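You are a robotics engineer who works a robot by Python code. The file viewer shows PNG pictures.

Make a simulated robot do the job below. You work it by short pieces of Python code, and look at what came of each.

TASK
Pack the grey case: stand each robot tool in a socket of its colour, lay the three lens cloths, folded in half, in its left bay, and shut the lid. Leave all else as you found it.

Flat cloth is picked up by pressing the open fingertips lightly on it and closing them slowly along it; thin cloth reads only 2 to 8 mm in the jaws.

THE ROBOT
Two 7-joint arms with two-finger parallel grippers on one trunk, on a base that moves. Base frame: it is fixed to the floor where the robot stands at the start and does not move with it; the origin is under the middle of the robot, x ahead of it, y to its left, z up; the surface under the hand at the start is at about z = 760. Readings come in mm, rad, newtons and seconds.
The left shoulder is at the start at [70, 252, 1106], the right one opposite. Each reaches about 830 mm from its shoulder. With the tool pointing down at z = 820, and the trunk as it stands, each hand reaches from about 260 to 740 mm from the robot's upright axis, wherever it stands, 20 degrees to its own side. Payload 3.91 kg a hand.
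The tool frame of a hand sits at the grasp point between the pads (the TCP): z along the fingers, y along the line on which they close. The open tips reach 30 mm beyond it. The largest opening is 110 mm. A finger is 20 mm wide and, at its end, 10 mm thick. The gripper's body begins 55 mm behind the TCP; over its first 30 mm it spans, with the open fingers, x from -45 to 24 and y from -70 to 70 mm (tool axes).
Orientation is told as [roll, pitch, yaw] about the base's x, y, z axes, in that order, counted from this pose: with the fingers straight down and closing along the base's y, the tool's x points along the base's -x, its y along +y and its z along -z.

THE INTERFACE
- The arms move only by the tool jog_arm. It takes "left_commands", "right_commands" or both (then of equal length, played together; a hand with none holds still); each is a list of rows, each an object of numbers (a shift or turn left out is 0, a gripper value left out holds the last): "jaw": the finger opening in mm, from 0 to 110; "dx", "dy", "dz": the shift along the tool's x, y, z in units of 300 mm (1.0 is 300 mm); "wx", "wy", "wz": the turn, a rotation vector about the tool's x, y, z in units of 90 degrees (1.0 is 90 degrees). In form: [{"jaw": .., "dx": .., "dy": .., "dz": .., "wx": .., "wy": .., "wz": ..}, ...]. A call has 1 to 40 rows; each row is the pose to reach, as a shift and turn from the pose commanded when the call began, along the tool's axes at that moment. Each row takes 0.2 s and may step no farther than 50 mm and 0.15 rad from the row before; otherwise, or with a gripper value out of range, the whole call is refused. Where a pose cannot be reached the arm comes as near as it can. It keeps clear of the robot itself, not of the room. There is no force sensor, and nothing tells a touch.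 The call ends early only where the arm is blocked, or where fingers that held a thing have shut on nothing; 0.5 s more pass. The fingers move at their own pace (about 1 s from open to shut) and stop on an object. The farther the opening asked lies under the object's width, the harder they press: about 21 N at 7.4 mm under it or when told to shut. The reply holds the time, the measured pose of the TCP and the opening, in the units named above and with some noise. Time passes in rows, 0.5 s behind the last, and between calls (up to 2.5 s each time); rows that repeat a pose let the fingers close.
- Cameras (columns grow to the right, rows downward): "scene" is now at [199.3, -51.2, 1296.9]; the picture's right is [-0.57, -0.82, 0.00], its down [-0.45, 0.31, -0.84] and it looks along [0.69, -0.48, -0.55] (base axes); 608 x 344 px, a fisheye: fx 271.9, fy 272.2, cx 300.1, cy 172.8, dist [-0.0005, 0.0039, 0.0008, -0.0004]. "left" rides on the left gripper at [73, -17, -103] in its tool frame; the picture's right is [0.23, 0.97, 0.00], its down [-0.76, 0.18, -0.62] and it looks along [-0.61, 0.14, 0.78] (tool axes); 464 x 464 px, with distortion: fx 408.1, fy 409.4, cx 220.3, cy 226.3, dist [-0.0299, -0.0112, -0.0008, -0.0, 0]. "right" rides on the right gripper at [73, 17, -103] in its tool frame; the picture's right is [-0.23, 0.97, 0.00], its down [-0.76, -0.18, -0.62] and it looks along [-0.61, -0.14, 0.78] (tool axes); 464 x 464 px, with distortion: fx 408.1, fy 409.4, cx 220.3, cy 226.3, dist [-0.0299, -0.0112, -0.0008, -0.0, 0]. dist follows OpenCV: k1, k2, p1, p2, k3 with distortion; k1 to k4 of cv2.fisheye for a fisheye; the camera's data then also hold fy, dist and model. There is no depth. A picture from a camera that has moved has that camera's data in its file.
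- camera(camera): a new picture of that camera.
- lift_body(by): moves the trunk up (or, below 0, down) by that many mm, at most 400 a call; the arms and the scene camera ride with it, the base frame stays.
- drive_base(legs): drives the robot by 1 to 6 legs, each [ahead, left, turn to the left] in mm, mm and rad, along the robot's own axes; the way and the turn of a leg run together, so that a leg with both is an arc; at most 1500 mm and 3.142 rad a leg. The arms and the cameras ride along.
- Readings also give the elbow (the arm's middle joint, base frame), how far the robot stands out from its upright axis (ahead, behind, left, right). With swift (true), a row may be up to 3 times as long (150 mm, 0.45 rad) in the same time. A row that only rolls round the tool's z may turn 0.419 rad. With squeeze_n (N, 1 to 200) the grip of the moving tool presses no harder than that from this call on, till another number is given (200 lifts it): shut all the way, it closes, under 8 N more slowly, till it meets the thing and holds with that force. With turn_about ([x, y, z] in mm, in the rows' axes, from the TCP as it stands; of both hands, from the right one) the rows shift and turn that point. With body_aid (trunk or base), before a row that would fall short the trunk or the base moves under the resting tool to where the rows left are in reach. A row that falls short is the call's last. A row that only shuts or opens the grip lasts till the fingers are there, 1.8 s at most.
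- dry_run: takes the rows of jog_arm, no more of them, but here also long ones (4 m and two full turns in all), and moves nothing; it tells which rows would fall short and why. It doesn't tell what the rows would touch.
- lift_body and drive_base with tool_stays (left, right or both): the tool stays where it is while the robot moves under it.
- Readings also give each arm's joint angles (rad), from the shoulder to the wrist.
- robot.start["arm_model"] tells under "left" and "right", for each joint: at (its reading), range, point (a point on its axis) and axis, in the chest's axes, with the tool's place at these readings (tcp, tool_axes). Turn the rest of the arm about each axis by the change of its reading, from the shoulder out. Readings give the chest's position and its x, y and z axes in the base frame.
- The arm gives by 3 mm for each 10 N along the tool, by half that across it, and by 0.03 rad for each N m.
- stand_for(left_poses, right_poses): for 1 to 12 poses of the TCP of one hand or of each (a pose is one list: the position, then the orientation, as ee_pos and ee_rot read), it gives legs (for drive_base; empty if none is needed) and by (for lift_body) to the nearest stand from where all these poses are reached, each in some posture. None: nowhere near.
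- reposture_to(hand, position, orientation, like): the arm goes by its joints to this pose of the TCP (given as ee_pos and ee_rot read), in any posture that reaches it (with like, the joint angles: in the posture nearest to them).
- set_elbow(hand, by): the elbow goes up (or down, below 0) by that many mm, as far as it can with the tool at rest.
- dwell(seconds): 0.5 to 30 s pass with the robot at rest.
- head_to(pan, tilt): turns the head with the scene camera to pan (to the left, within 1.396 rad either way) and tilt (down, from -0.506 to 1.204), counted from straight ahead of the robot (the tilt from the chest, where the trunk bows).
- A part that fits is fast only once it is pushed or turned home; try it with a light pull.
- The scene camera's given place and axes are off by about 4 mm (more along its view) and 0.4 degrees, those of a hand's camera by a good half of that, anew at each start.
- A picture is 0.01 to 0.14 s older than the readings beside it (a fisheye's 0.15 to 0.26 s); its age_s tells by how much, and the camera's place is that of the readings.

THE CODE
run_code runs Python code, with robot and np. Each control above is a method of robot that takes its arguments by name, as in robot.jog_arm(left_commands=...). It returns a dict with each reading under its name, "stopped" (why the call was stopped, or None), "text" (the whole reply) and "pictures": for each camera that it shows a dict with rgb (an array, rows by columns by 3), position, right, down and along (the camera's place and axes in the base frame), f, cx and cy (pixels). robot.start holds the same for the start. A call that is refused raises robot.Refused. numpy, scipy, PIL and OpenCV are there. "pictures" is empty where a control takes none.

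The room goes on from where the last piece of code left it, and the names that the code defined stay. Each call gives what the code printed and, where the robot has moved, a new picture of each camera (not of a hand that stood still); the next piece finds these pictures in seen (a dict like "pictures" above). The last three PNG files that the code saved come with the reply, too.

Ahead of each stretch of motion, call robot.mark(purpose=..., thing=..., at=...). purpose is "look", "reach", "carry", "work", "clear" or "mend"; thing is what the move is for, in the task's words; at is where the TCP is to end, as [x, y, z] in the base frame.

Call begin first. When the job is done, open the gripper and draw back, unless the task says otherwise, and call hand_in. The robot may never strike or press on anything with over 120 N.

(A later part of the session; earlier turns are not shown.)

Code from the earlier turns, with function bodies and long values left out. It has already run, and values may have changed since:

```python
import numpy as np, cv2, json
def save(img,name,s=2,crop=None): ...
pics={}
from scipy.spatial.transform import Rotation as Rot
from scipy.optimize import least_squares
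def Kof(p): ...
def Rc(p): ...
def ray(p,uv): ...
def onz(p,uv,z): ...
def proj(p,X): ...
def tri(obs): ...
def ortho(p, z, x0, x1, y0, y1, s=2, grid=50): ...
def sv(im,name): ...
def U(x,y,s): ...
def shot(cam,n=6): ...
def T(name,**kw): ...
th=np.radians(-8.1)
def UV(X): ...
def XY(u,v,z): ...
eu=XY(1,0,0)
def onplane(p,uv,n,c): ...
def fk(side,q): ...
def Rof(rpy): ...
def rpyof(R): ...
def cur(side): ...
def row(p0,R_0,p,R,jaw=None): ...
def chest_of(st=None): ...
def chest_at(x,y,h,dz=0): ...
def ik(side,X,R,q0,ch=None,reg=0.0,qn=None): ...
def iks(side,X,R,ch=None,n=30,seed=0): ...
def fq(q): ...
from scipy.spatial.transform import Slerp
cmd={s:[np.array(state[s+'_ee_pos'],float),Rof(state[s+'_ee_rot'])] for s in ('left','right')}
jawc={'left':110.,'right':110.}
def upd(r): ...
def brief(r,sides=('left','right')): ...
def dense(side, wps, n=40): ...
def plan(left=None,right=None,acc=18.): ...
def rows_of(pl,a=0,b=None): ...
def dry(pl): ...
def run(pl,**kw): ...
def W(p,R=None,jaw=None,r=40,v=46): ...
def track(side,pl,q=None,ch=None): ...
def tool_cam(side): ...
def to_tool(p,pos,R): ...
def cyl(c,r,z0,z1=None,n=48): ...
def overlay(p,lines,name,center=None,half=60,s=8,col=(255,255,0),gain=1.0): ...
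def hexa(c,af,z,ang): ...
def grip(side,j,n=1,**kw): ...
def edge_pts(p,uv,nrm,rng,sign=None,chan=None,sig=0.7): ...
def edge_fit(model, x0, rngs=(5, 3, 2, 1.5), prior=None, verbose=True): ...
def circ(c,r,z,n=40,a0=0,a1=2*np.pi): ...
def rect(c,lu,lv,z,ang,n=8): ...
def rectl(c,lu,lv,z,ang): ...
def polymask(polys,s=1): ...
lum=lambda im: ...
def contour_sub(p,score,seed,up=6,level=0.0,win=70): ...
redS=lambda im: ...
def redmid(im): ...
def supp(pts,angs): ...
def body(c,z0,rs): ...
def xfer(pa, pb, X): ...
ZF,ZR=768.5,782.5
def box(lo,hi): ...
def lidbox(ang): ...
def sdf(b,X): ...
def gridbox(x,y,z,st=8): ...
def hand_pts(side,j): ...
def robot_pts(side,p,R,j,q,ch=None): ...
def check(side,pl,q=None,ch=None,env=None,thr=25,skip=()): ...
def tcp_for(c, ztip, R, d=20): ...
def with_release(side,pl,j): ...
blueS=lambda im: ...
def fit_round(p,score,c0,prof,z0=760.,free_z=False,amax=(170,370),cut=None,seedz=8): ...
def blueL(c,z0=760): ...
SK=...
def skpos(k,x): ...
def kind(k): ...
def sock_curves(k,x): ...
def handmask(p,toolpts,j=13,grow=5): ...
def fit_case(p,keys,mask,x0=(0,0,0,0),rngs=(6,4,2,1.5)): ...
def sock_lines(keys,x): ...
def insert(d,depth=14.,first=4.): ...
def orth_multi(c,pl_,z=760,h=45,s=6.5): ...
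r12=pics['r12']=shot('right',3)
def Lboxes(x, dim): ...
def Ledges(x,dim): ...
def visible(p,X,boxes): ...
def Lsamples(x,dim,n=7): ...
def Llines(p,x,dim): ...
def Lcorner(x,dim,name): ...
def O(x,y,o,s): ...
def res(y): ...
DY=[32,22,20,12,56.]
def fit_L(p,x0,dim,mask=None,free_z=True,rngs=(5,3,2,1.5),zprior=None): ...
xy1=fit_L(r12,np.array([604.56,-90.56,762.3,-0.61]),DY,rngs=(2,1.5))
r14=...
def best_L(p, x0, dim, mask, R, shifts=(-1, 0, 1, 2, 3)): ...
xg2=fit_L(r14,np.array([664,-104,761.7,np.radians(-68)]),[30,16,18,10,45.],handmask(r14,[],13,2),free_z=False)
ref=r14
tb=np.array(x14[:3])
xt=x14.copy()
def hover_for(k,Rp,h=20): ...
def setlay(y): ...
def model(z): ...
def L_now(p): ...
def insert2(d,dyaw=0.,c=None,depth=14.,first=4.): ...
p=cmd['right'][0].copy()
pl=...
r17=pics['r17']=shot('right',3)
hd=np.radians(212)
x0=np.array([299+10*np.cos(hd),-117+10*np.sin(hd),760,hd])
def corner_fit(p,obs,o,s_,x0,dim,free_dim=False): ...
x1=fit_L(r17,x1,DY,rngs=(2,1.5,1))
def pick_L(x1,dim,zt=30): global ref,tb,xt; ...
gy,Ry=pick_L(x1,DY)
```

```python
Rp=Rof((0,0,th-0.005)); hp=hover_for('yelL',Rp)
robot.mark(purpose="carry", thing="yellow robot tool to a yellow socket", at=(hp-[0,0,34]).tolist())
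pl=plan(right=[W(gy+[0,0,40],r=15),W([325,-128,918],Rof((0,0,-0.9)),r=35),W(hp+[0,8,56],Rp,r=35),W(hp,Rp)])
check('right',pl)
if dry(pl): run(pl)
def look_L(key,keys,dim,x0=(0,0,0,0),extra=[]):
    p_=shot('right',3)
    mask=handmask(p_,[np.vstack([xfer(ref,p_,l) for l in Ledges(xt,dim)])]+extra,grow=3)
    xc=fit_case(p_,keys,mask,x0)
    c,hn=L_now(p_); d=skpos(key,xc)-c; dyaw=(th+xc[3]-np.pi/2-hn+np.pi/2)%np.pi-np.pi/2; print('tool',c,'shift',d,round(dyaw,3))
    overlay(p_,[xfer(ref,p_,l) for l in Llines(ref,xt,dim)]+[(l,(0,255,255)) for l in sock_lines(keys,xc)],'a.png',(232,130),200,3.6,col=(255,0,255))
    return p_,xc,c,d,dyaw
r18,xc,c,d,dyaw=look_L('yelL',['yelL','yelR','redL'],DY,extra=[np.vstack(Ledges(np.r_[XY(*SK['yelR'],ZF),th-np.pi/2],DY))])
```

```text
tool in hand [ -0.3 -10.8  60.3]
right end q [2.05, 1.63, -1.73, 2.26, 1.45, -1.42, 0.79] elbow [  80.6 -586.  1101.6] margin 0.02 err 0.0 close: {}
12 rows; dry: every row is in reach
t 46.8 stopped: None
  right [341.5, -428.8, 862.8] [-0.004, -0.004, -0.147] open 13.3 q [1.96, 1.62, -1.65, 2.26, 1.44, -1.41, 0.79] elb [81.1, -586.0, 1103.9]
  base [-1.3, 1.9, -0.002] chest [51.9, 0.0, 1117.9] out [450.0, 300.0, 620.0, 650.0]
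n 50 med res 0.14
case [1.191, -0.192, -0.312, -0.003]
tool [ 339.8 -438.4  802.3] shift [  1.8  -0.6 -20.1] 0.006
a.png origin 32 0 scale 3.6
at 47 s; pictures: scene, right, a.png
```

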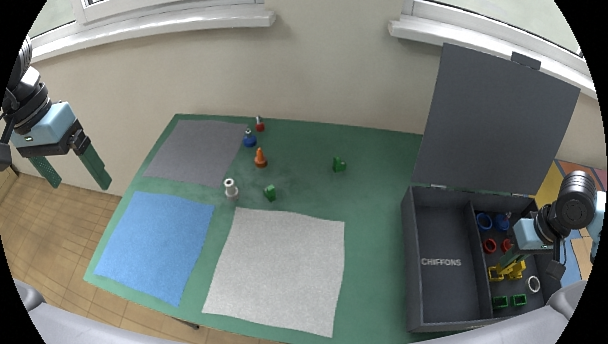

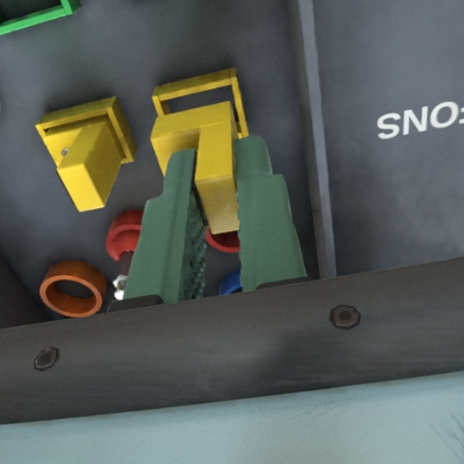

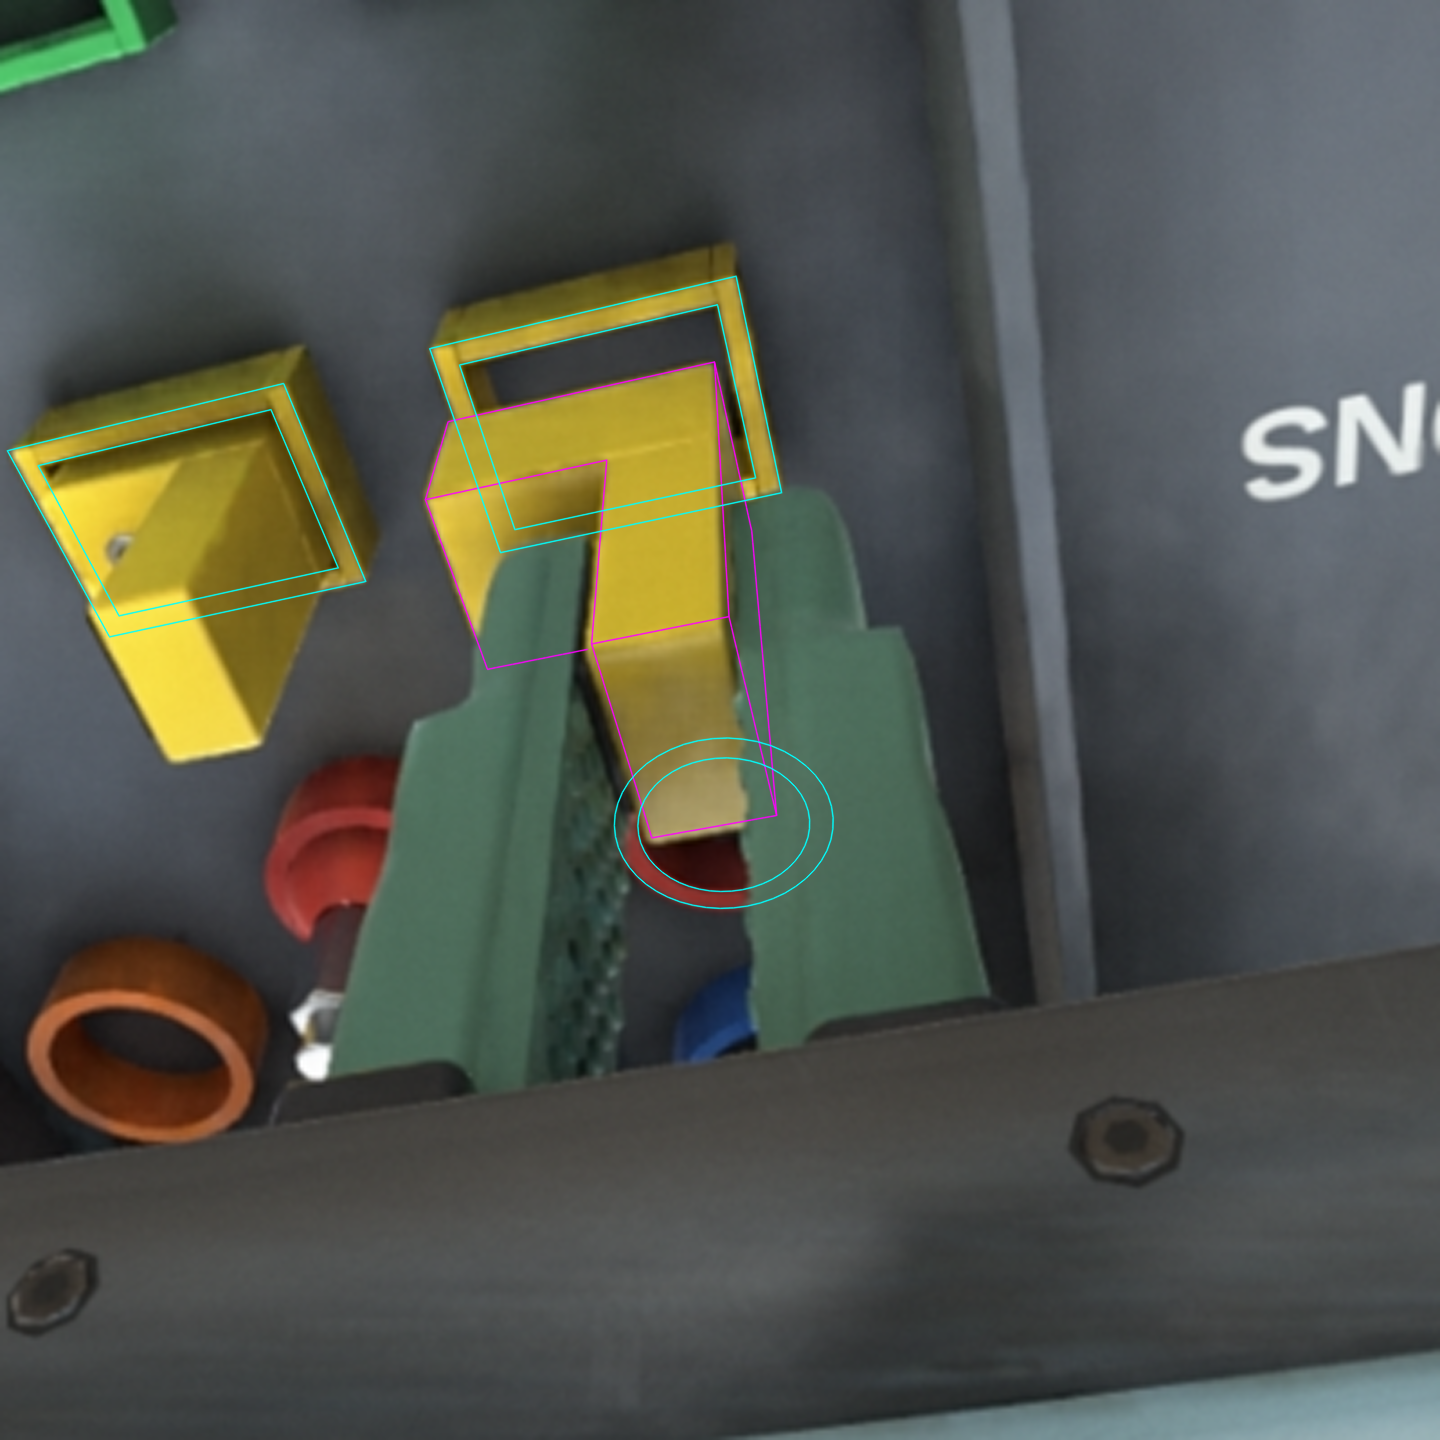

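```python
ok=insert2(d,dyaw,c)
r19=shot('right',3)
overlay(r19,[xfer(ref,r19,l) for l in Llines(ref,xt,DY)],'a.png',(210,150),100,5,col=(255,0,255));
y=corner_fit(r14,{'b-':(340,64),'a-':(860,208),'c-':(224,250),'c+':(208,462),'e-':(475,662),'f-':(708,718),'f+':(668,932),'e+':(436,880),'g-':(802,408)},(25,169),8,xg2,[32,16,18,12,44.],free_dim=True)
```

```text
t 47.8 stopped: None
  right [343.0, -429.2, 838.6] [-0.003, 0.0, -0.138] open 13.3 q [1.91, 1.6, -1.68, 2.23, 1.4, -1.35, 0.79] elb [88.0, -586.1, 1101.9]
  base [-1.3, 1.9, -0.002] chest [52.1, 0.1, 1117.9] out [450.0, 300.0, 620.0, 650.0]
held up by -0.1
t 48.7 stopped: None
  right [343.4, -428.7, 828.6] [-0.005, -0.002, -0.138] open 13.3 q [1.88, 1.59, -1.69, 2.23, 1.38, -1.32, 0.8] elb [90.9, -585.0, 1100.1]
  base [-1.3, 1.9, -0.002] chest [52.0, 0.0, 1117.9] out [450.0, 300.0, 620.0, 650.0]
held up by -0.1
a.png origin 110 50 scale 5
[663.033, -104.231, 761.7, -1.174, 31.509, 15.599, 19.373, 11.584, 45.184] [-0.6 -0.2  0.6 -0.   0.6  0.3 -0.2  0.6 -0.1  0.3  0.2  0.4 -1.  -0.5  0.1 -0.4  0.4 -0.6  0. ]
at 49 s; pictures: scene, right, a.png
```

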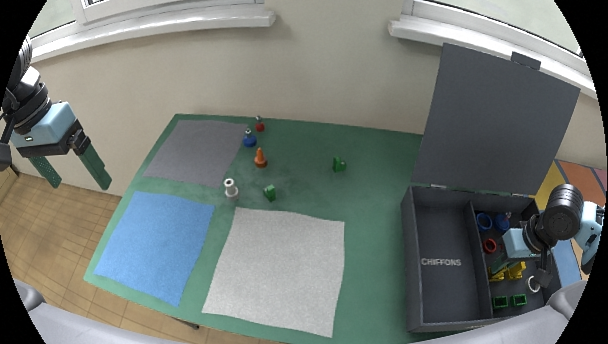

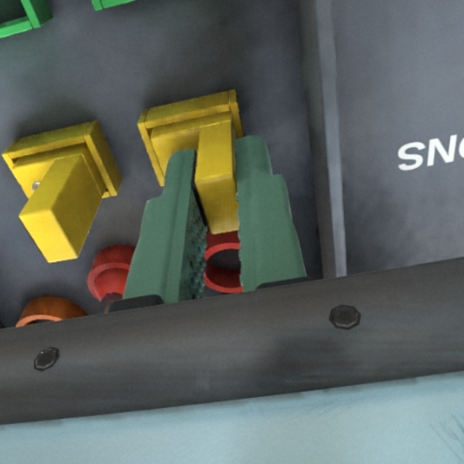

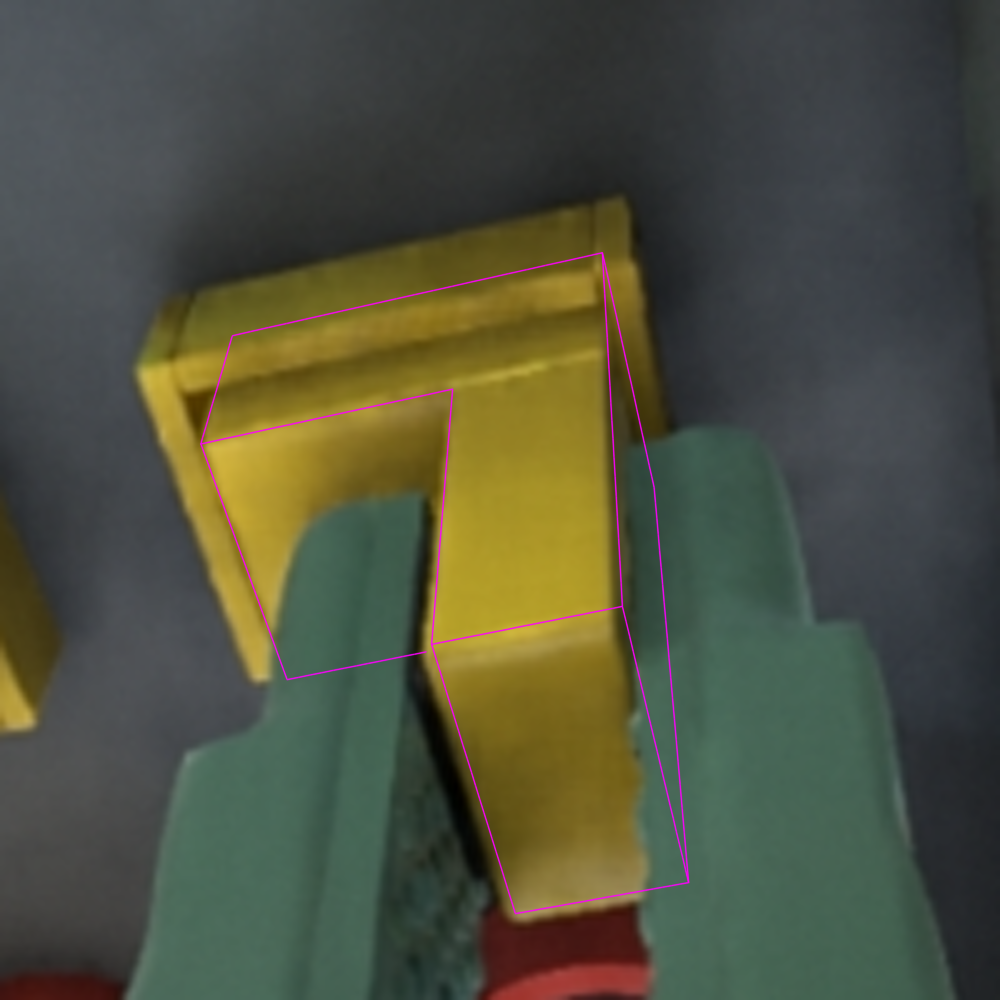

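```python
DG=[32,16,20,12,46.]
p=cmd['right'][0].copy()
robot.mark(purpose="clear", thing="yellow robot tool", at=p.tolist())
grip('right',30)
gy=np.array([659.3,-95.4,817]); Ry=Rof((0,0,0.397))
robot.mark(purpose="reach", thing="far green robot tool", at=gy.tolist())
pl=plan(right=[W(p+[0,0,72],r=35),W(XY(490,-130,900),Rof((0,0,0.25)),r=90),W(gy+[-25,10,65],Ry,r=25),W(gy+[-3,-1,42],Ry)])
check('right',pl,thr=40)
if dry(pl): run(pl)
r20=shot('right',3)
x1=fit_L(r20,np.array([663,-104.2,762,-1.174]),DG,rngs=(6,4,2,1.5))
overlay(r20,Llines(r20,x1,DG),'a.png',np.r_[x1[:2],785],80,7,col=(255,0,255),gain=1.3);
```

```text
t 49.2 stopped: None
  right [343.3, -428.8, 828.6] [-0.003, -0.002, -0.138] open 30.4 q [1.88, 1.59, -1.69, 2.22, 1.38, -1.32, 0.79] elb [90.9, -585.0, 1100.1]
  base [-1.3, 1.9, -0.002] chest [52.0, 0.1, 1117.9] out [450.0, 300.0, 620.0, 650.0]
right end q [1.98, 0.14, -1.57, 0.83, 1.51, -1.49, 0.3] elbow [ 401.6 -268.9 1074.9] margin 0.24 err 0.0 close: {('finger', 'div'): (11, 0), ('finger', 'wallL'): (35, 7), ('body', 'lid'): (30, 9)}
15 rows; dry: every row is in reach
t 52.6 stopped: None
  right [655.5, -96.3, 858.9] [0.0, 0.002, 0.396] open 30.4 q [2.0, 0.14, -1.63, 0.83, 1.56, -1.47, 0.3] elb [402.0, -268.9, 1079.9]
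  base [-1.3, 1.9, -0.002] chest [52.1, 0.0, 1116.8] out [710.0, 300.0, 620.0, 340.0]
n 81 med res 0.2
L fit [664.483, -106.019, 759.413, -1.184]
a.png origin 115 50 scale 7
at 53 s; pictures: scene, right, a.png
```

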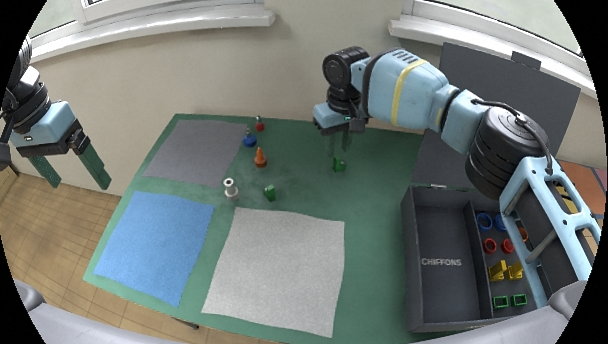

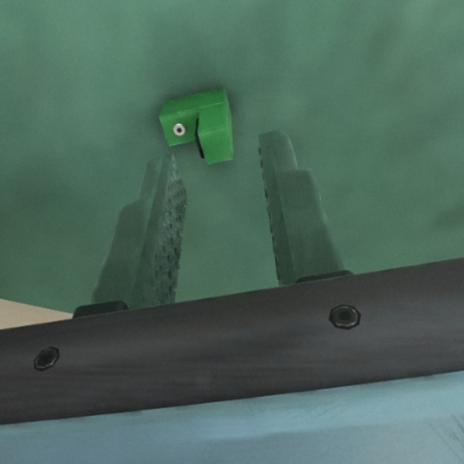

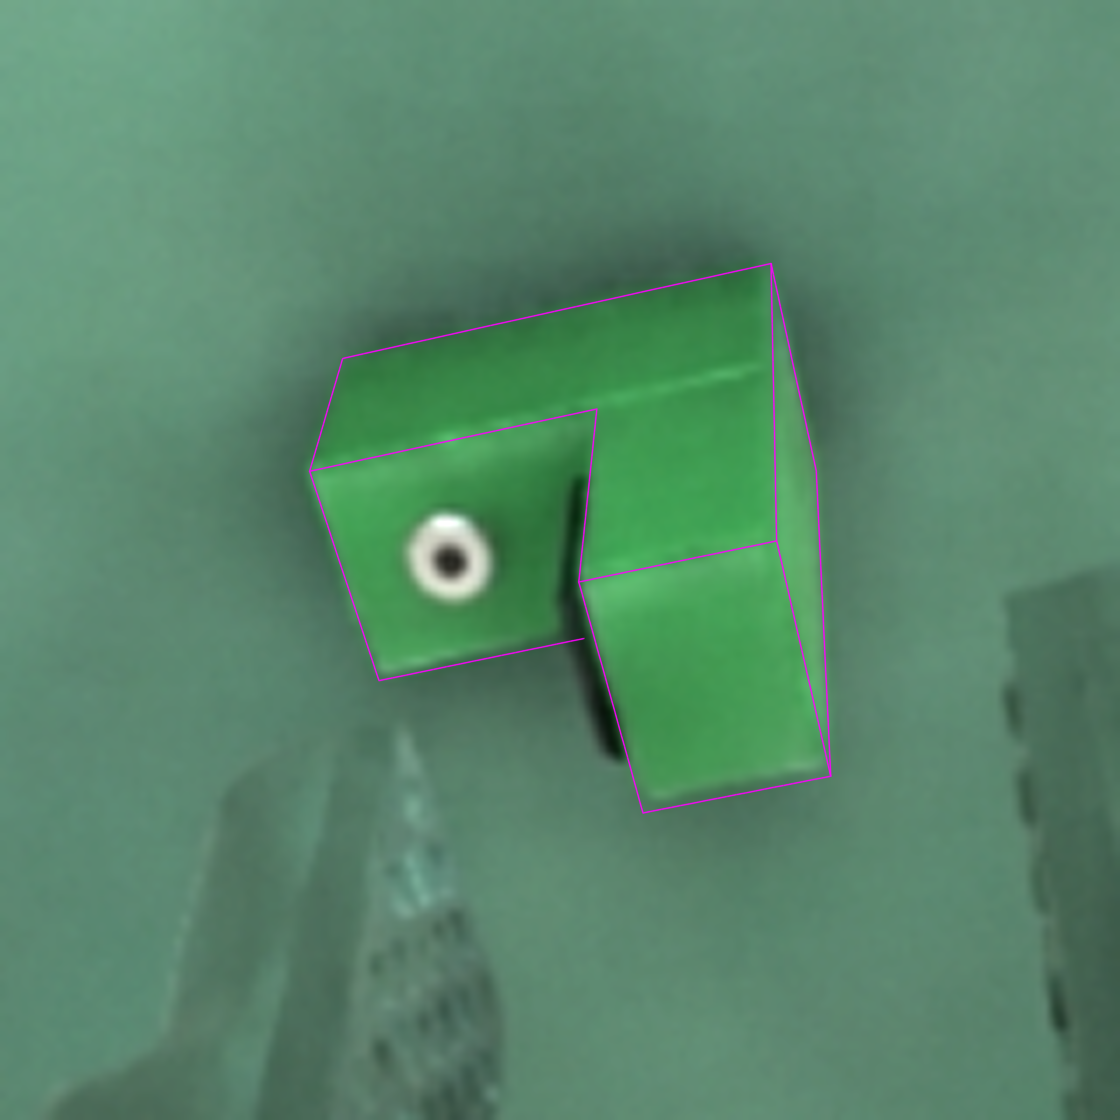

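```python
def fit_L_multi(ps,masks,x0,dim,z0=None):
    X,Tn=Lsamples(x0,dim,9); vs=[visible(p_,X,Lboxes(x0,dim)) for p_ in ps]
    def model(y):
        o=[]
        for i,(p_,mk,v) in enumerate(zip(ps,masks,vs)):
            x=[y[6+2*i],y[7+2*i],y[0],y[1]]; X,Tn=Lsamples(x,[y[2],y[3],20,y[4],y[5]],9); o.append((p_,X[v],Tn[v],mk,None,None))
        return o
    y=edge_fit(model,[x0[2],x0[3],dim[0],dim[1],dim[3],dim[4]]+list(x0[:2])*len(ps),(3,2,1.5),prior=lambda y:np.array([(y[0]-(z0 or x0[2]))*(3 if z0 else .01)]))
    print(np.round(y,2).tolist()); return y
y=fit_L_multi([r20],[None],x1,DG,z0=761.7)
x1b=np.array([y[6],y[7],y[0],y[1]]); DG=[y[2],y[3],20,y[4],y[5]]
y=fit_L_multi([r12],[None],xy1,DY,z0=762.2)
gy,Ry=pick_L(x1b,DG,zt=26)
```

```text
n 103 med res 0.13
[761.71, -1.18, 31.74, 14.98, 11.93, 45.79, 663.16, -106.16]
n 108 med res 0.21
[762.18, -0.61, 31.95, 22.02, 12.23, 56.41, 604.46, -90.75]
right end q [1.94, 0.11, -1.65, 0.75, 1.54, -1.41, 0.25] elbow [ 400.1 -257.1 1058.3] margin 0.51 err 0.0 close: {}
t 53.8 stopped: None
  right [659.2, -97.2, 817.5] [-0.002, 0.002, 0.394] open 30.4 q [1.94, 0.1, -1.63, 0.75, 1.52, -1.42, 0.26] elb [399.9, -256.9, 1057.1]
  base [-1.3, 1.9, -0.002] chest [52.1, 0.0, 1116.8] out [710.0, 300.0, 620.0, 330.0]
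n 67 med res 0.22
L fit [663.236, -106.033, 760.151, -1.175]
upright in hand [-0.3 -0.4  0. ]
t 54.3 stopped: None
  right [659.2, -97.3, 817.4] [-0.002, 0.002, 0.394] open 13.0 q [1.94, 0.1, -1.63, 0.75, 1.52, -1.42, 0.26] elb [399.9, -256.9, 1057.1]
  base [-1.3, 1.9, -0.002] chest [52.1, 0.0, 1116.8] out [710.0, 300.0, 620.0, 330.0]
best 135 [663.059, -105.556, 760.93, -1.171]
at 54 s; pictures: scene, right, a.png
```

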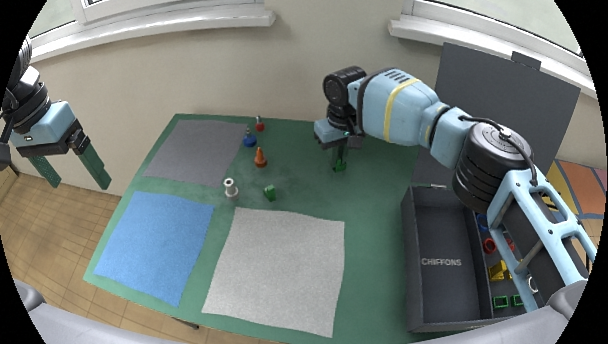

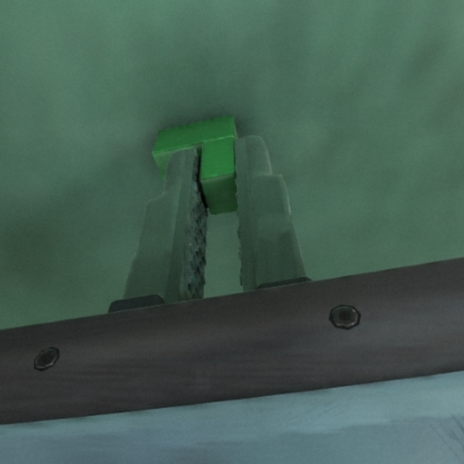

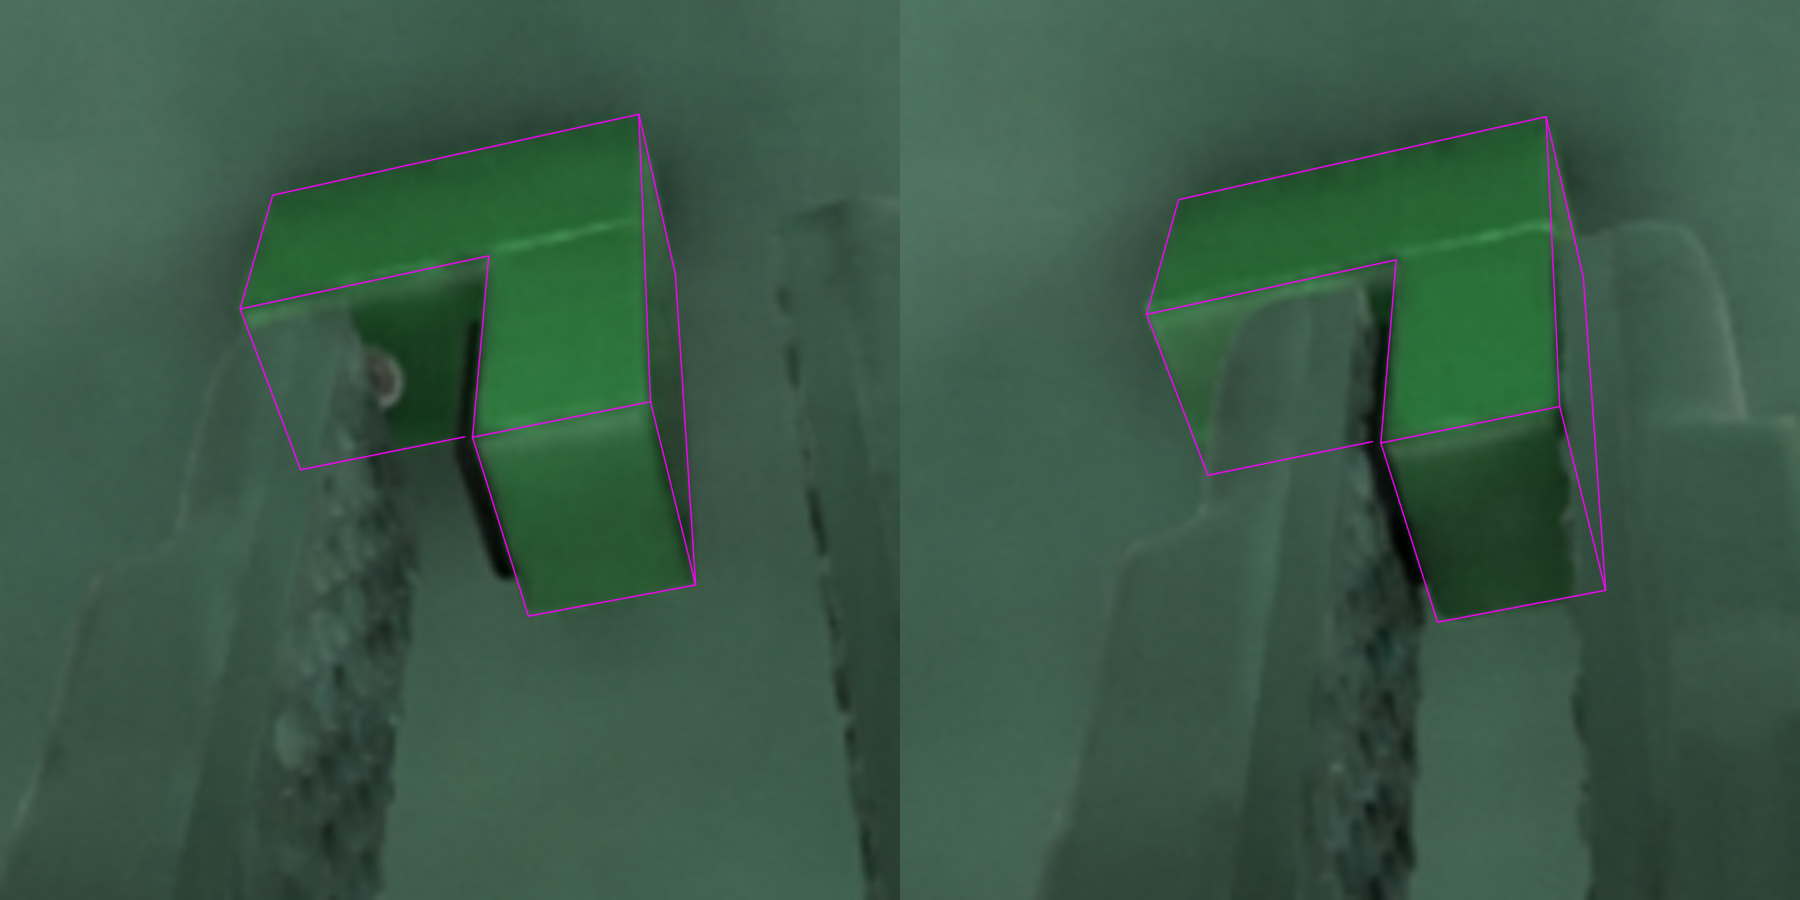

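```python
Rp=Rof((0,0,th)); hp=hover_for('grnR',Rp)
robot.mark(purpose="carry", thing="green robot tool to a green socket", at=(hp-[0,0,34]).tolist())
pl=plan(right=[W(gy+[-5,0,55],r=25),W(XY(480,-90,918),Rof((0,0,0.25)),r=90),W(hp+[10,10,56],Rp,r=30),W(hp,Rp)])
check('right',pl)
if dry(pl): run(pl)
YT=[np.vstack(Ledges(np.r_[XY(*SK[k],ZF),th-np.pi/2],DY)) for k in ('yelL','yelR')]
r21,xc,c,d,dyaw=look_L('grnR',['grnR','grnL','white','yelL','yelR'],DG,x0=(1,0,0,0),extra=YT)
```

```text
tool in hand [-0.4 -9.1 56.5]
right end q [2.03, 1.94, -1.75, 2.34, 1.43, -1.4, 0.55] elbow [ -23.5 -573.  1106.6] margin 0.11 err 0.0 close: {}
17 rows; dry: every row is in reach
t 58.3 stopped: None
  right [264.2, -479.5, 858.7] [-0.002, 0.0, -0.139] open 13.0 q [2.1, 1.95, -1.81, 2.34, 1.41, -1.42, 0.55] elb [-25.0, -572.1, 1099.9]
  base [-1.3, 1.9, -0.002] chest [51.9, -0.2, 1118.2] out [450.0, 300.0, 620.0, 640.0]
n 173 med res 0.17
case [0.396, -0.626, -0.32, -0.001]
tool [ 263.4 -489.2  802. ] shift [  1.3  -0.2 -19.8] -0.009
a.png origin 32 0 scale 3.6
at 58 s; pictures: scene, right, a.png
```

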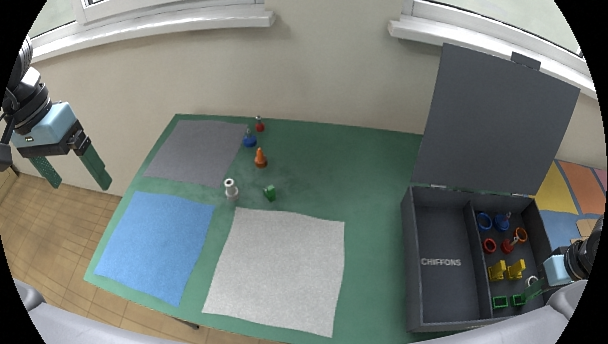

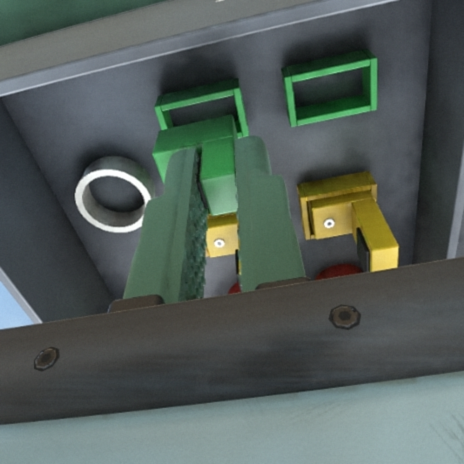

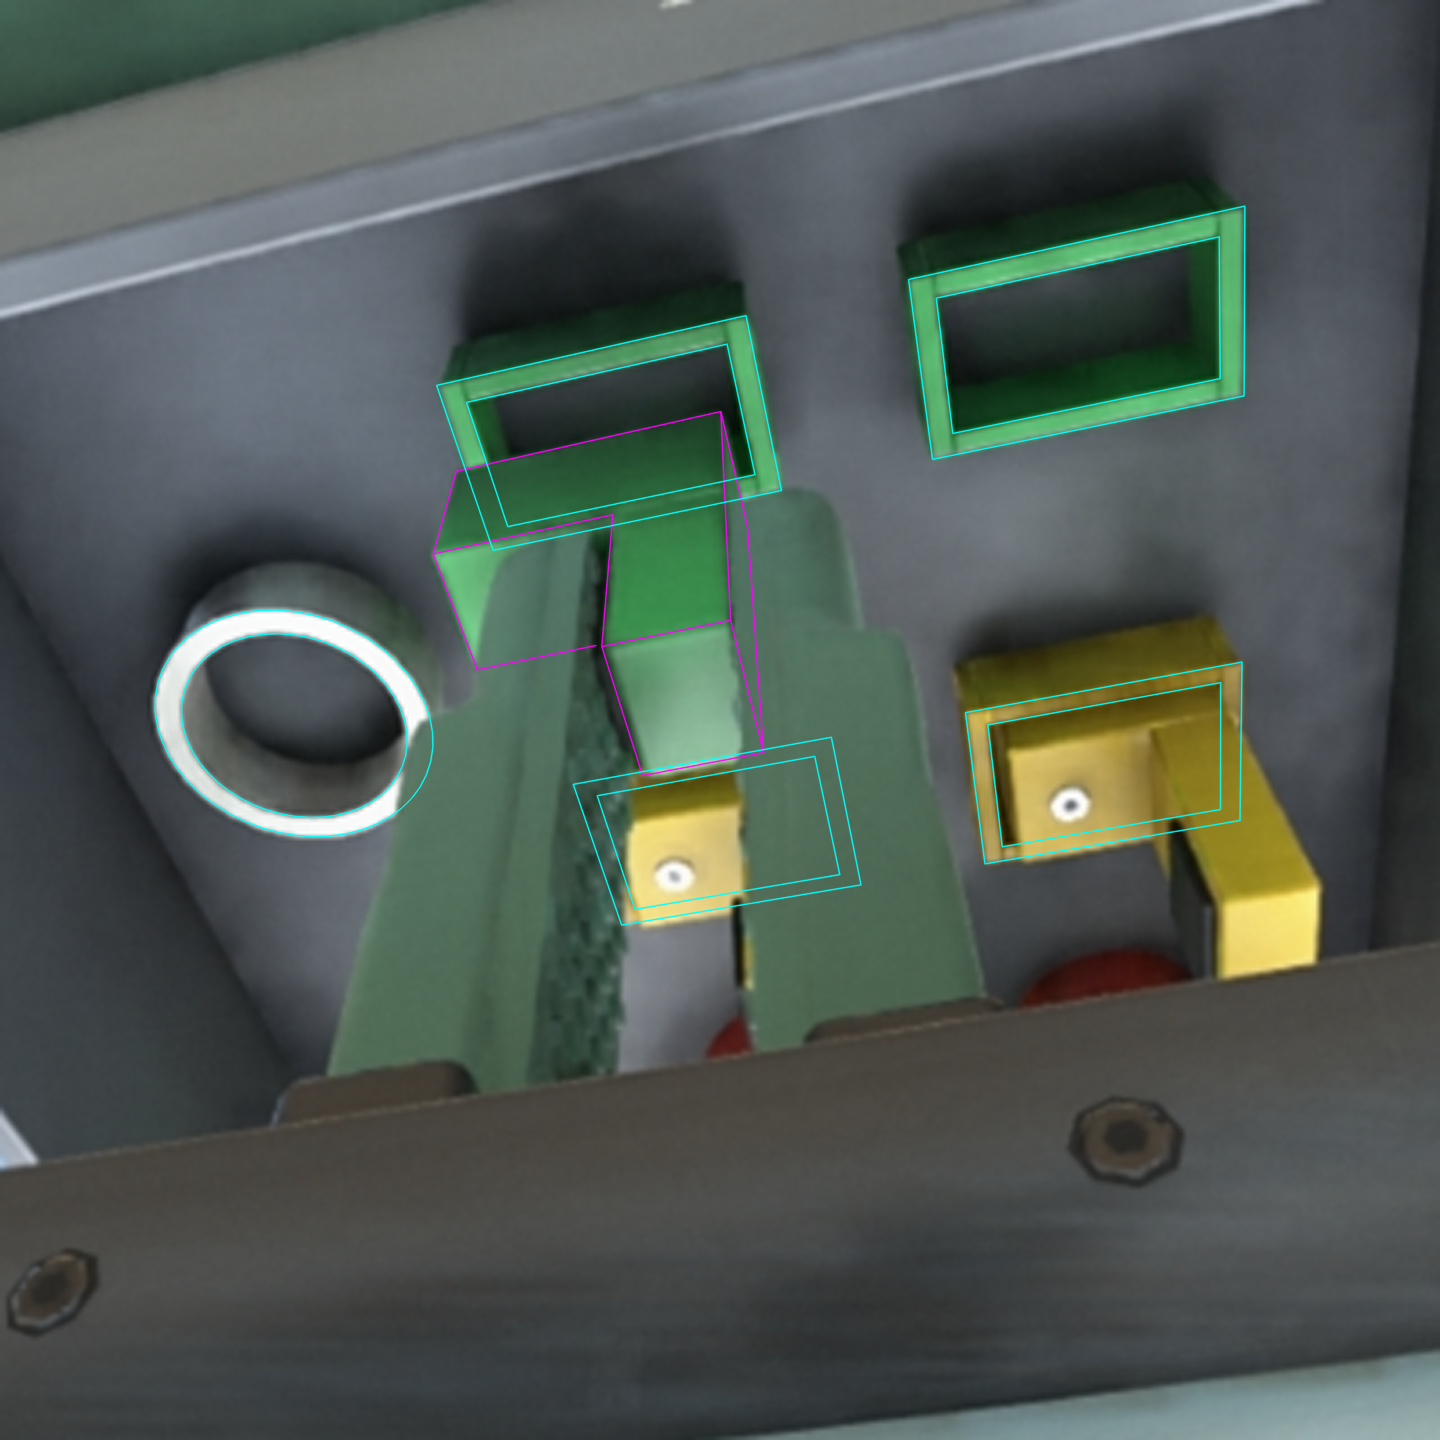

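```python
ok=insert2(d-0.6*eu,dyaw,c)
r22=shot('right',3)
overlay(r22,[xfer(ref,r22,l) for l in Llines(ref,xt,DG)],'a.png',(210,150),100,5,col=(255,0,255),gain=1.3);
print(UV(onz(r21,(2,96),834)),UV(onz(r21,(380,2),834)),UV(onz(r21,(2,80),834)))
```

```text
t 59.4 stopped: None
  right [265.8, -480.2, 835.1] [-0.001, -0.002, -0.148] open 13.0 q [2.06, 1.92, -1.86, 2.32, 1.36, -1.34, 0.57] elb [-17.9, -575.0, 1101.9]
  base [-1.3, 1.9, -0.002] chest [51.9, -0.2, 1118.2] out [450.0, 300.0, 620.0, 640.0]
held up by 0.2
t 60.2 stopped: None
  right [266.0, -479.7, 824.9] [-0.001, 0.0, -0.147] open 13.0 q [2.04, 1.91, -1.89, 2.31, 1.34, -1.31, 0.58] elb [-13.9, -576.0, 1102.0]
  base [-1.3, 1.9, -0.002] chest [51.9, -0.2, 1118.2] out [450.0, 300.0, 620.0, 640.0]
held up by 0.0
a.png origin 110 50 scale 5
[ 285.7 -500.   834. ] [ 285.2 -381.7  834. ] [ 281.  -497.2  834. ]
at 60 s; pictures: scene, right, a.png
```

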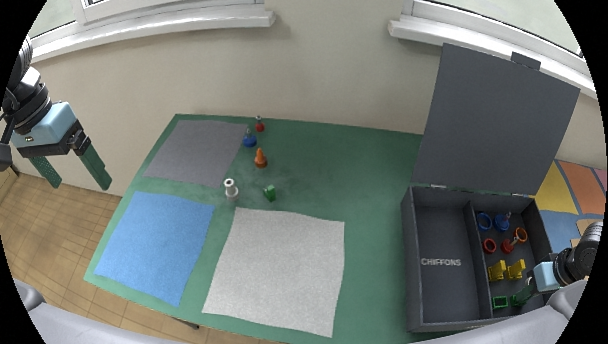

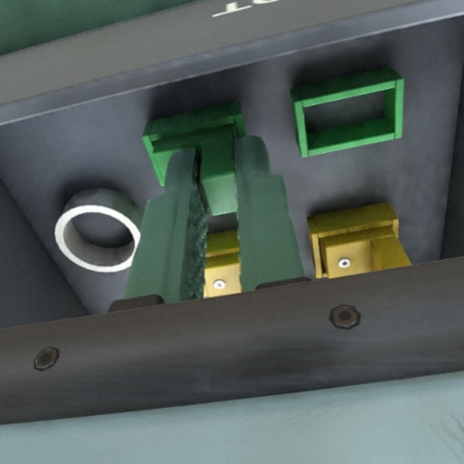

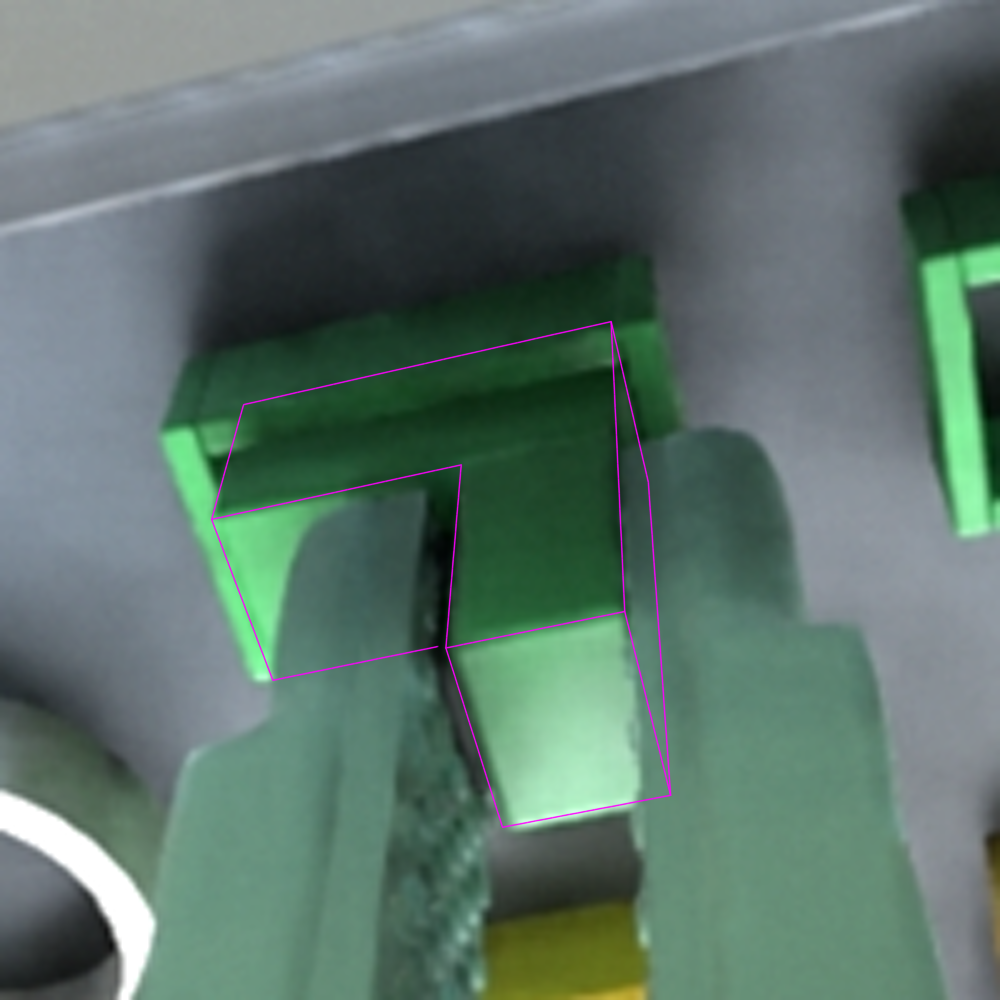

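```python
qn=np.array([1.94,0.2,-1.63,1.0,1.5,-1.42,0.5])
def ikt(X,rpy,ch=None,side='right',q0=None):
    q,e,el,m=ik(side,X,Rof(rpy),qn if q0 is None else q0,ch); return f"{fq(q)} err {e:.0f} m {m:.2f} el {el}"
print('green1',ikt((571,60,817),(0,0,np.radians(-56))))
print('green1 hov',ikt((571,60,870),(0,0,np.radians(-56))))
for pit in (0,-0.2,-0.35): print('white',pit,ikt((580,155,822),(0,pit,0.6)))
for pit in (-0.35,-0.5): print('orange',pit,ikt((683,95,815),(0,pit,0.5)))
for (ub,vb,psi) in ((0,150,0.5),(0,200,0.5),(50,150,0.5),(100,150,0.35),(150,150,0.2),(0,250,0.6)):
    b=XY(ub,vb,0); ch=chest_at(b[0],b[1],th+psi)
    print('stand',ub,vb,psi)
    for n,X,rpy in (('red1',(820,113,816),(0,-0.3,0.25)),('blue1',(763,135,816),(0,-0.3,0.3)),('orange',(683,95,816),(0,-0.2,0.3)),('white',(580,155,822),(0,0,0.3))):
        print('  ',n,ikt(X,rpy,ch))
    for n,rpy in (('redL',(0,-0.3,th)),('blueL',(0,-0.3,th)),('orange',(0,-0.2,th)),('white',(0,0,th))):
        print('   sk',n,ikt(XY(*SK[n],826),rpy,ch,q0=np.array([1.9,1.5,-1.6,1.8,1.4,-1.3,0.5])))
```

```text
green1 [1.9, -0.1, -1.62, 0.93, 1.45, -1.44, 2.02] err 0 m 0.30 el [ 392.1 -187.8 1050.1]
green1 hov [1.99, -0.08, -1.59, 0.98, 1.5, -1.52, 2.05] err 0 m 0.32 el [ 397.2 -194.4 1079. ]
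white 0 [1.89, -0.4, -1.62, 0.03, 1.5, -1.43, 0.07] err 214 m 0.00 el [ 358.7  -94.5 1052.3]
white -0.2 [1.91, -0.34, -1.65, 0.68, 1.4, -1.25, 0.45] err 0 m 0.06 el [ 367.9 -112.3 1053.7]
white -0.35 [1.91, -0.22, -1.69, 0.94, 1.27, -1.12, 0.64] err 0 m 0.18 el [ 382.6 -150.1 1051.8]
orange -0.35 [1.87, -0.4, -1.64, 0.14, 1.49, -1.05, 0.11] err 36 m 0.00 el [ 357.5  -94.6 1046.6]
orange -0.5 [1.87, -0.2, -1.64, 0.63, 1.26, -0.93, 0.44] err 0 m 0.20 el [ 382.  -156.2 1039.5]
stand 0 150 0.5
   red1 [1.91, 0.43, -1.59, 0.71, 1.41, -1.12, 0.43] err 0 m 0.67 el [ 505.3  -57.5 1052.5]
   blue1 [1.93, 0.57, -1.64, 1.12, 1.33, -1.14, 0.68] err 0 m 0.87 el [ 503.7 -103.6 1058.3]
   orange [1.94, 0.78, -1.67, 1.53, 1.32, -1.24, 0.86] err 0 m 0.77 el [ 488.4 -173.1 1066.4]
   white [1.94, 0.67, -1.66, 1.7, 1.44, -1.41, 1.1] err 0 m 0.60 el [ 498.5 -138.  1064.7]
   sk redL [1.86, 2.3, -1.84, 1.87, 1.58, -0.81, 0.04] err 0 m 0.26 el [  83.6 -381.9 1143.6]
   sk blueL [1.87, 2.12, -1.8, 1.69, 1.62, -0.85, 0.06] err 0 m 0.45 el [ 143.7 -394.6 1130.5]
   sk orange [1.96, 2.09, -1.87, 1.25, 1.85, -1.03, -0.42] err 0 m 0.48 el [ 150.8 -395.9 1114.5]
   sk white [1.89, 2.35, -1.88, 1.5, 1.75, -1.14, -0.42] err 0 m 0.21 el [  66.4 -377.  1138.9]
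stand 0 200 0.5
   red1 [1.91, 0.59, -1.6, 0.89, 1.4, -1.11, 0.45] err 0 m 0.86 el [ 509.1  -62.7 1055.4]
   blue1 [1.92, 0.71, -1.64, 1.25, 1.32, -1.13, 0.67] err 0 m 0.88 el [ 501.9 -101.1 1061.3]
   orange [1.93, 0.92, -1.67, 1.62, 1.32, -1.22, 0.82] err 0 m 0.79 el [ 477.8 -165.5 1069.5]
   white [1.94, 0.82, -1.67, 1.82, 1.43, -1.4, 1.07] err 0 m 0.61 el [ 491.3 -135.3 1068.2]
   sk redL [1.91, 2.29, -1.86, 1.68, 1.7, -0.85, -0.17] err 0 m 0.27 el [  93.2 -334.2 1132.8]
   sk blueL [1.91, 2.1, -1.83, 1.51, 1.74, -0.88, -0.15] err 0 m 0.46 el [ 154.8 -345.9 1122.9]
   sk orange [2.05, 2.0, -1.94, 0.95, 1.94, -1.1, -0.63] err 0 m 0.57 el [ 187.1 -347.3 1099.1]
   sk white [1.94, 2.28, -1.9, 1.24, 1.81, -1.19, -0.6] err 0 m 0.29 el [  96.5 -335.7 1123.7]
stand 50 150 0.5
   red1 [1.93, 0.58, -1.64, 1.1, 1.33, -1.14, 0.7] err 0 m 0.87 el [ 552.6 -115.8 1058.7]
   blue1 [1.94, 0.65, -1.67, 1.39, 1.26, -1.16, 0.88] err 0 m 0.84 el [ 549.4 -137.4 1062.8]
   orange [1.94, 0.83, -1.69, 1.73, 1.26, -1.26, 1.02] err 0 m 0.75 el [ 532.4 -195.2 1068. ]
   white [1.94, 0.68, -1.67, 1.86, 1.41, -1.42, 1.26] err 0 m 0.59 el [ 547.2 -147.6 1063.4]
   sk redL [1.84, 2.44, -1.88, 1.97, 1.57, -0.78, -0.0] err 0 m 0.12 el [  91.1 -372.4 1153.5]
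   sk blueL [1.86, 2.26, -1.83, 1.82, 1.59, -0.82, 0.05] err 0 m 0.31 el [ 148.3 -393.4 1139.8]
   sk orange [1.96, 2.23, -1.87, 1.39, 1.82, -1.01, -0.42] err 0 m 0.33 el [ 153.6 -396.  1120.7]
   sk white [1.88, 2.48, -1.9, 1.58, 1.74, -1.12, -0.47] err 0 m 0.09 el [  78.4 -367.5 1146.2]
stand 100 150 0.35
   red1 [1.94, 0.4, -1.67, 1.15, 1.3, -1.16, 0.78] err 0 m 0.80 el [ 570.1 -132.  1058. ]
   blue1 [1.95, 0.45, -1.69, 1.41, 1.23, -1.19, 0.96] err 0 m 0.82 el [ 568.3 -148.8 1060.4]
   orange [1.94, 0.62, -1.7, 1.75, 1.24, -1.29, 1.1] err 0 m 0.72 el [ 554.9 -204.4 1063.3]
   white [1.93, 0.45, -1.68, 1.85, 1.39, -1.44, 1.33] err 0 m 0.57 el [ 567.6 -150.1 1057.3]
   sk redL [1.82, 2.36, -1.85, 2.09, 1.48, -0.78, 0.08] err 0 m 0.21 el [  88.  -390.5 1155.2]
   sk blueL [1.84, 2.17, -1.79, 1.95, 1.49, -0.83, 0.15] err 0 m 0.39 el [ 144.6 -415.7 1139.9]
   sk orange [1.91, 2.17, -1.83, 1.55, 1.76, -0.98, -0.34] err 0 m 0.40 el [ 143.2 -416.4 1127.7]
   sk white [1.85, 2.42, -1.87, 1.71, 1.69, -1.1, -0.41] err 0 m 0.15 el [  70.1 -381.2 1150.9]
stand 150 150 0.2
   red1 [1.94, 0.22, -1.68, 1.17, 1.27, -1.18, 0.84] err 0 m 0.62 el [ 584.3 -143.7 1056.5]
   blue1 [1.95, 0.26, -1.71, 1.42, 1.21, -1.21, 1.01] err 0 m 0.66 el [ 583.4 -156.8 1058.1]
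   orange [1.94, 0.42, -1.71, 1.76, 1.22, -1.32, 1.16] err 0 m 0.69 el [ 573.  -210.4 1059.2]
   white [1.93, 0.24, -1.69, 1.84, 1.38, -1.46, 1.38] err 0 m 0.55 el [ 582.9 -151.1 1051.4]
   sk redL [1.8, 2.27, -1.82, 2.18, 1.4, -0.79, 0.14] err 0 m 0.29 el [  84.2 -403.9 1152.2]
   sk blueL [1.82, 2.07, -1.75, 2.05, 1.42, -0.85, 0.23] err 0 m 0.46 el [ 141.5 -433.1 1136.9]
   sk orange [1.87, 2.09, -1.78, 1.67, 1.7, -0.98, -0.27] err 0 m 0.48 el [ 135.9 -431.5 1130.4]
   sk white [1.83, 2.34, -1.83, 1.82, 1.65, -1.1, -0.37] err 0 m 0.22 el [  63.9 -390.6 1152.2]
stand 0 250 0.6
   red1 [1.9, 0.92, -1.62, 1.16, 1.4, -1.09, 0.5] err 0 m 0.92 el [ 517.3  -71.6 1064.6]
   blue1 [1.91, 1.02, -1.65, 1.47, 1.31, -1.1, 0.69] err 0 m 0.91 el [ 504.6 -100.8 1070.4]
   orange [1.92, 1.22, -1.68, 1.78, 1.31, -1.18, 0.78] err 0 m 0.74 el [ 469.3 -156.4 1079.9]
   white [1.93, 1.13, -1.68, 2.01, 1.4, -1.37, 1.06] err 0 m 0.51 el [ 487.  -132.  1077.4]
   sk redL [2.0, 2.38, -1.9, 1.42, 1.84, -0.92, -0.46] err 0 m 0.18 el [ 121.7 -269.5 1115.8]
   sk blueL [2.03, 2.19, -1.9, 1.25, 1.86, -0.95, -0.44] err 0 m 0.37 el [ 183.5 -280.4 1106.6]
   sk orange [2.28, 1.86, -2.46, 0.27, 2.43, -1.23, -1.09] err 12 m 0.10 el [ 290.1 -269.5 1068.6]
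   sk white [2.09, 2.24, -1.99, 0.77, 1.87, -1.29, -0.91] err 0 m 0.33 el [ 167.3 -278.5 1093.6]
at 60 s; pictures: none, as the robot has not moved
```

```python
p=cmd['right'][0].copy(); jawc['right']=30
gy=np.array([571,58,817.]); Ry=Rof((0,0,np.radians(-56)))
lp=np.array([170,490,1010.]); Rl=Rof((0,-0.2,-1.45)); l0p=cmd['left'][0]
sl=Slerp([0,1],Rot.from_matrix(np.array([cmd['left'][1],Rl])))
pl=plan(right=[W(p+[0,0,72],r=35),W(XY(450,-130,897),Rof((0,0,-0.6)),r=90),W(gy+[-12,-20,66],Ry,r=25),W(gy+[-2,2,42],Ry)],
        left=[W(l0p),W([300,450,1030],sl(0.55).as_matrix(),r=80),W(lp,Rl),W(lp,Rl)])
check('right',pl,thr=30); check('left',pl); dry(pl)
```

```text
right end q [2.01, -0.08, -1.67, 0.99, 1.57, -1.46, 2.05] elbow [ 397.6 -194.3 1083.9] margin 0.1 err 0.0 close: {}
left end q [2.97, 2.16, -1.76, 2.22, -1.1, 2.01, -3.0] elbow [-28.1 544.4 979.8] margin 0.0 err 317.6 close: {}
18 rows; dry: left hand would fall short: row 9, 10, 11, 12, 13, 14, 15, 16, 17, 18 (row 9: joint 7 at its end (1 is at the shoulder); short by 22.0 mm and 0.122 rad; another posture of the arm reaches the last pose; with body_aid the robot looks for a place from which the rows are in reach)
at 60 s; pictures: scene
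```

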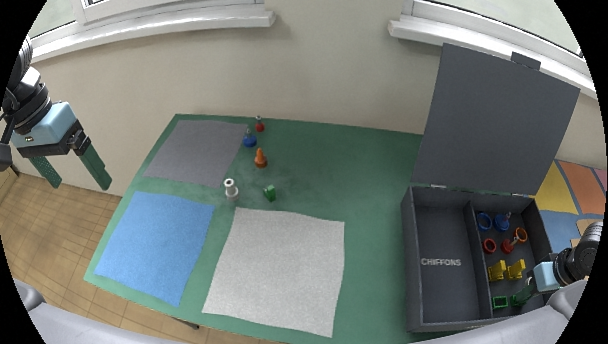

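```python
robot.mark(purpose="look", thing="room between the base and the table", at=cmd['right'][0].tolist())
r=robot.head_to(pan=0.35,tilt=1.2); upd(r)
s3=pics['s3']=shot('scene',4); print(s3['position'])
save(s3['rgb'],'a.png',3)
sv(ortho(s3,0,0,600,-400,1400,1,grid=100),'b.png')
```

```text
[ 177.6   19.5 1252.5]
at 61 s; pictures: scene, a.png, b.png
```

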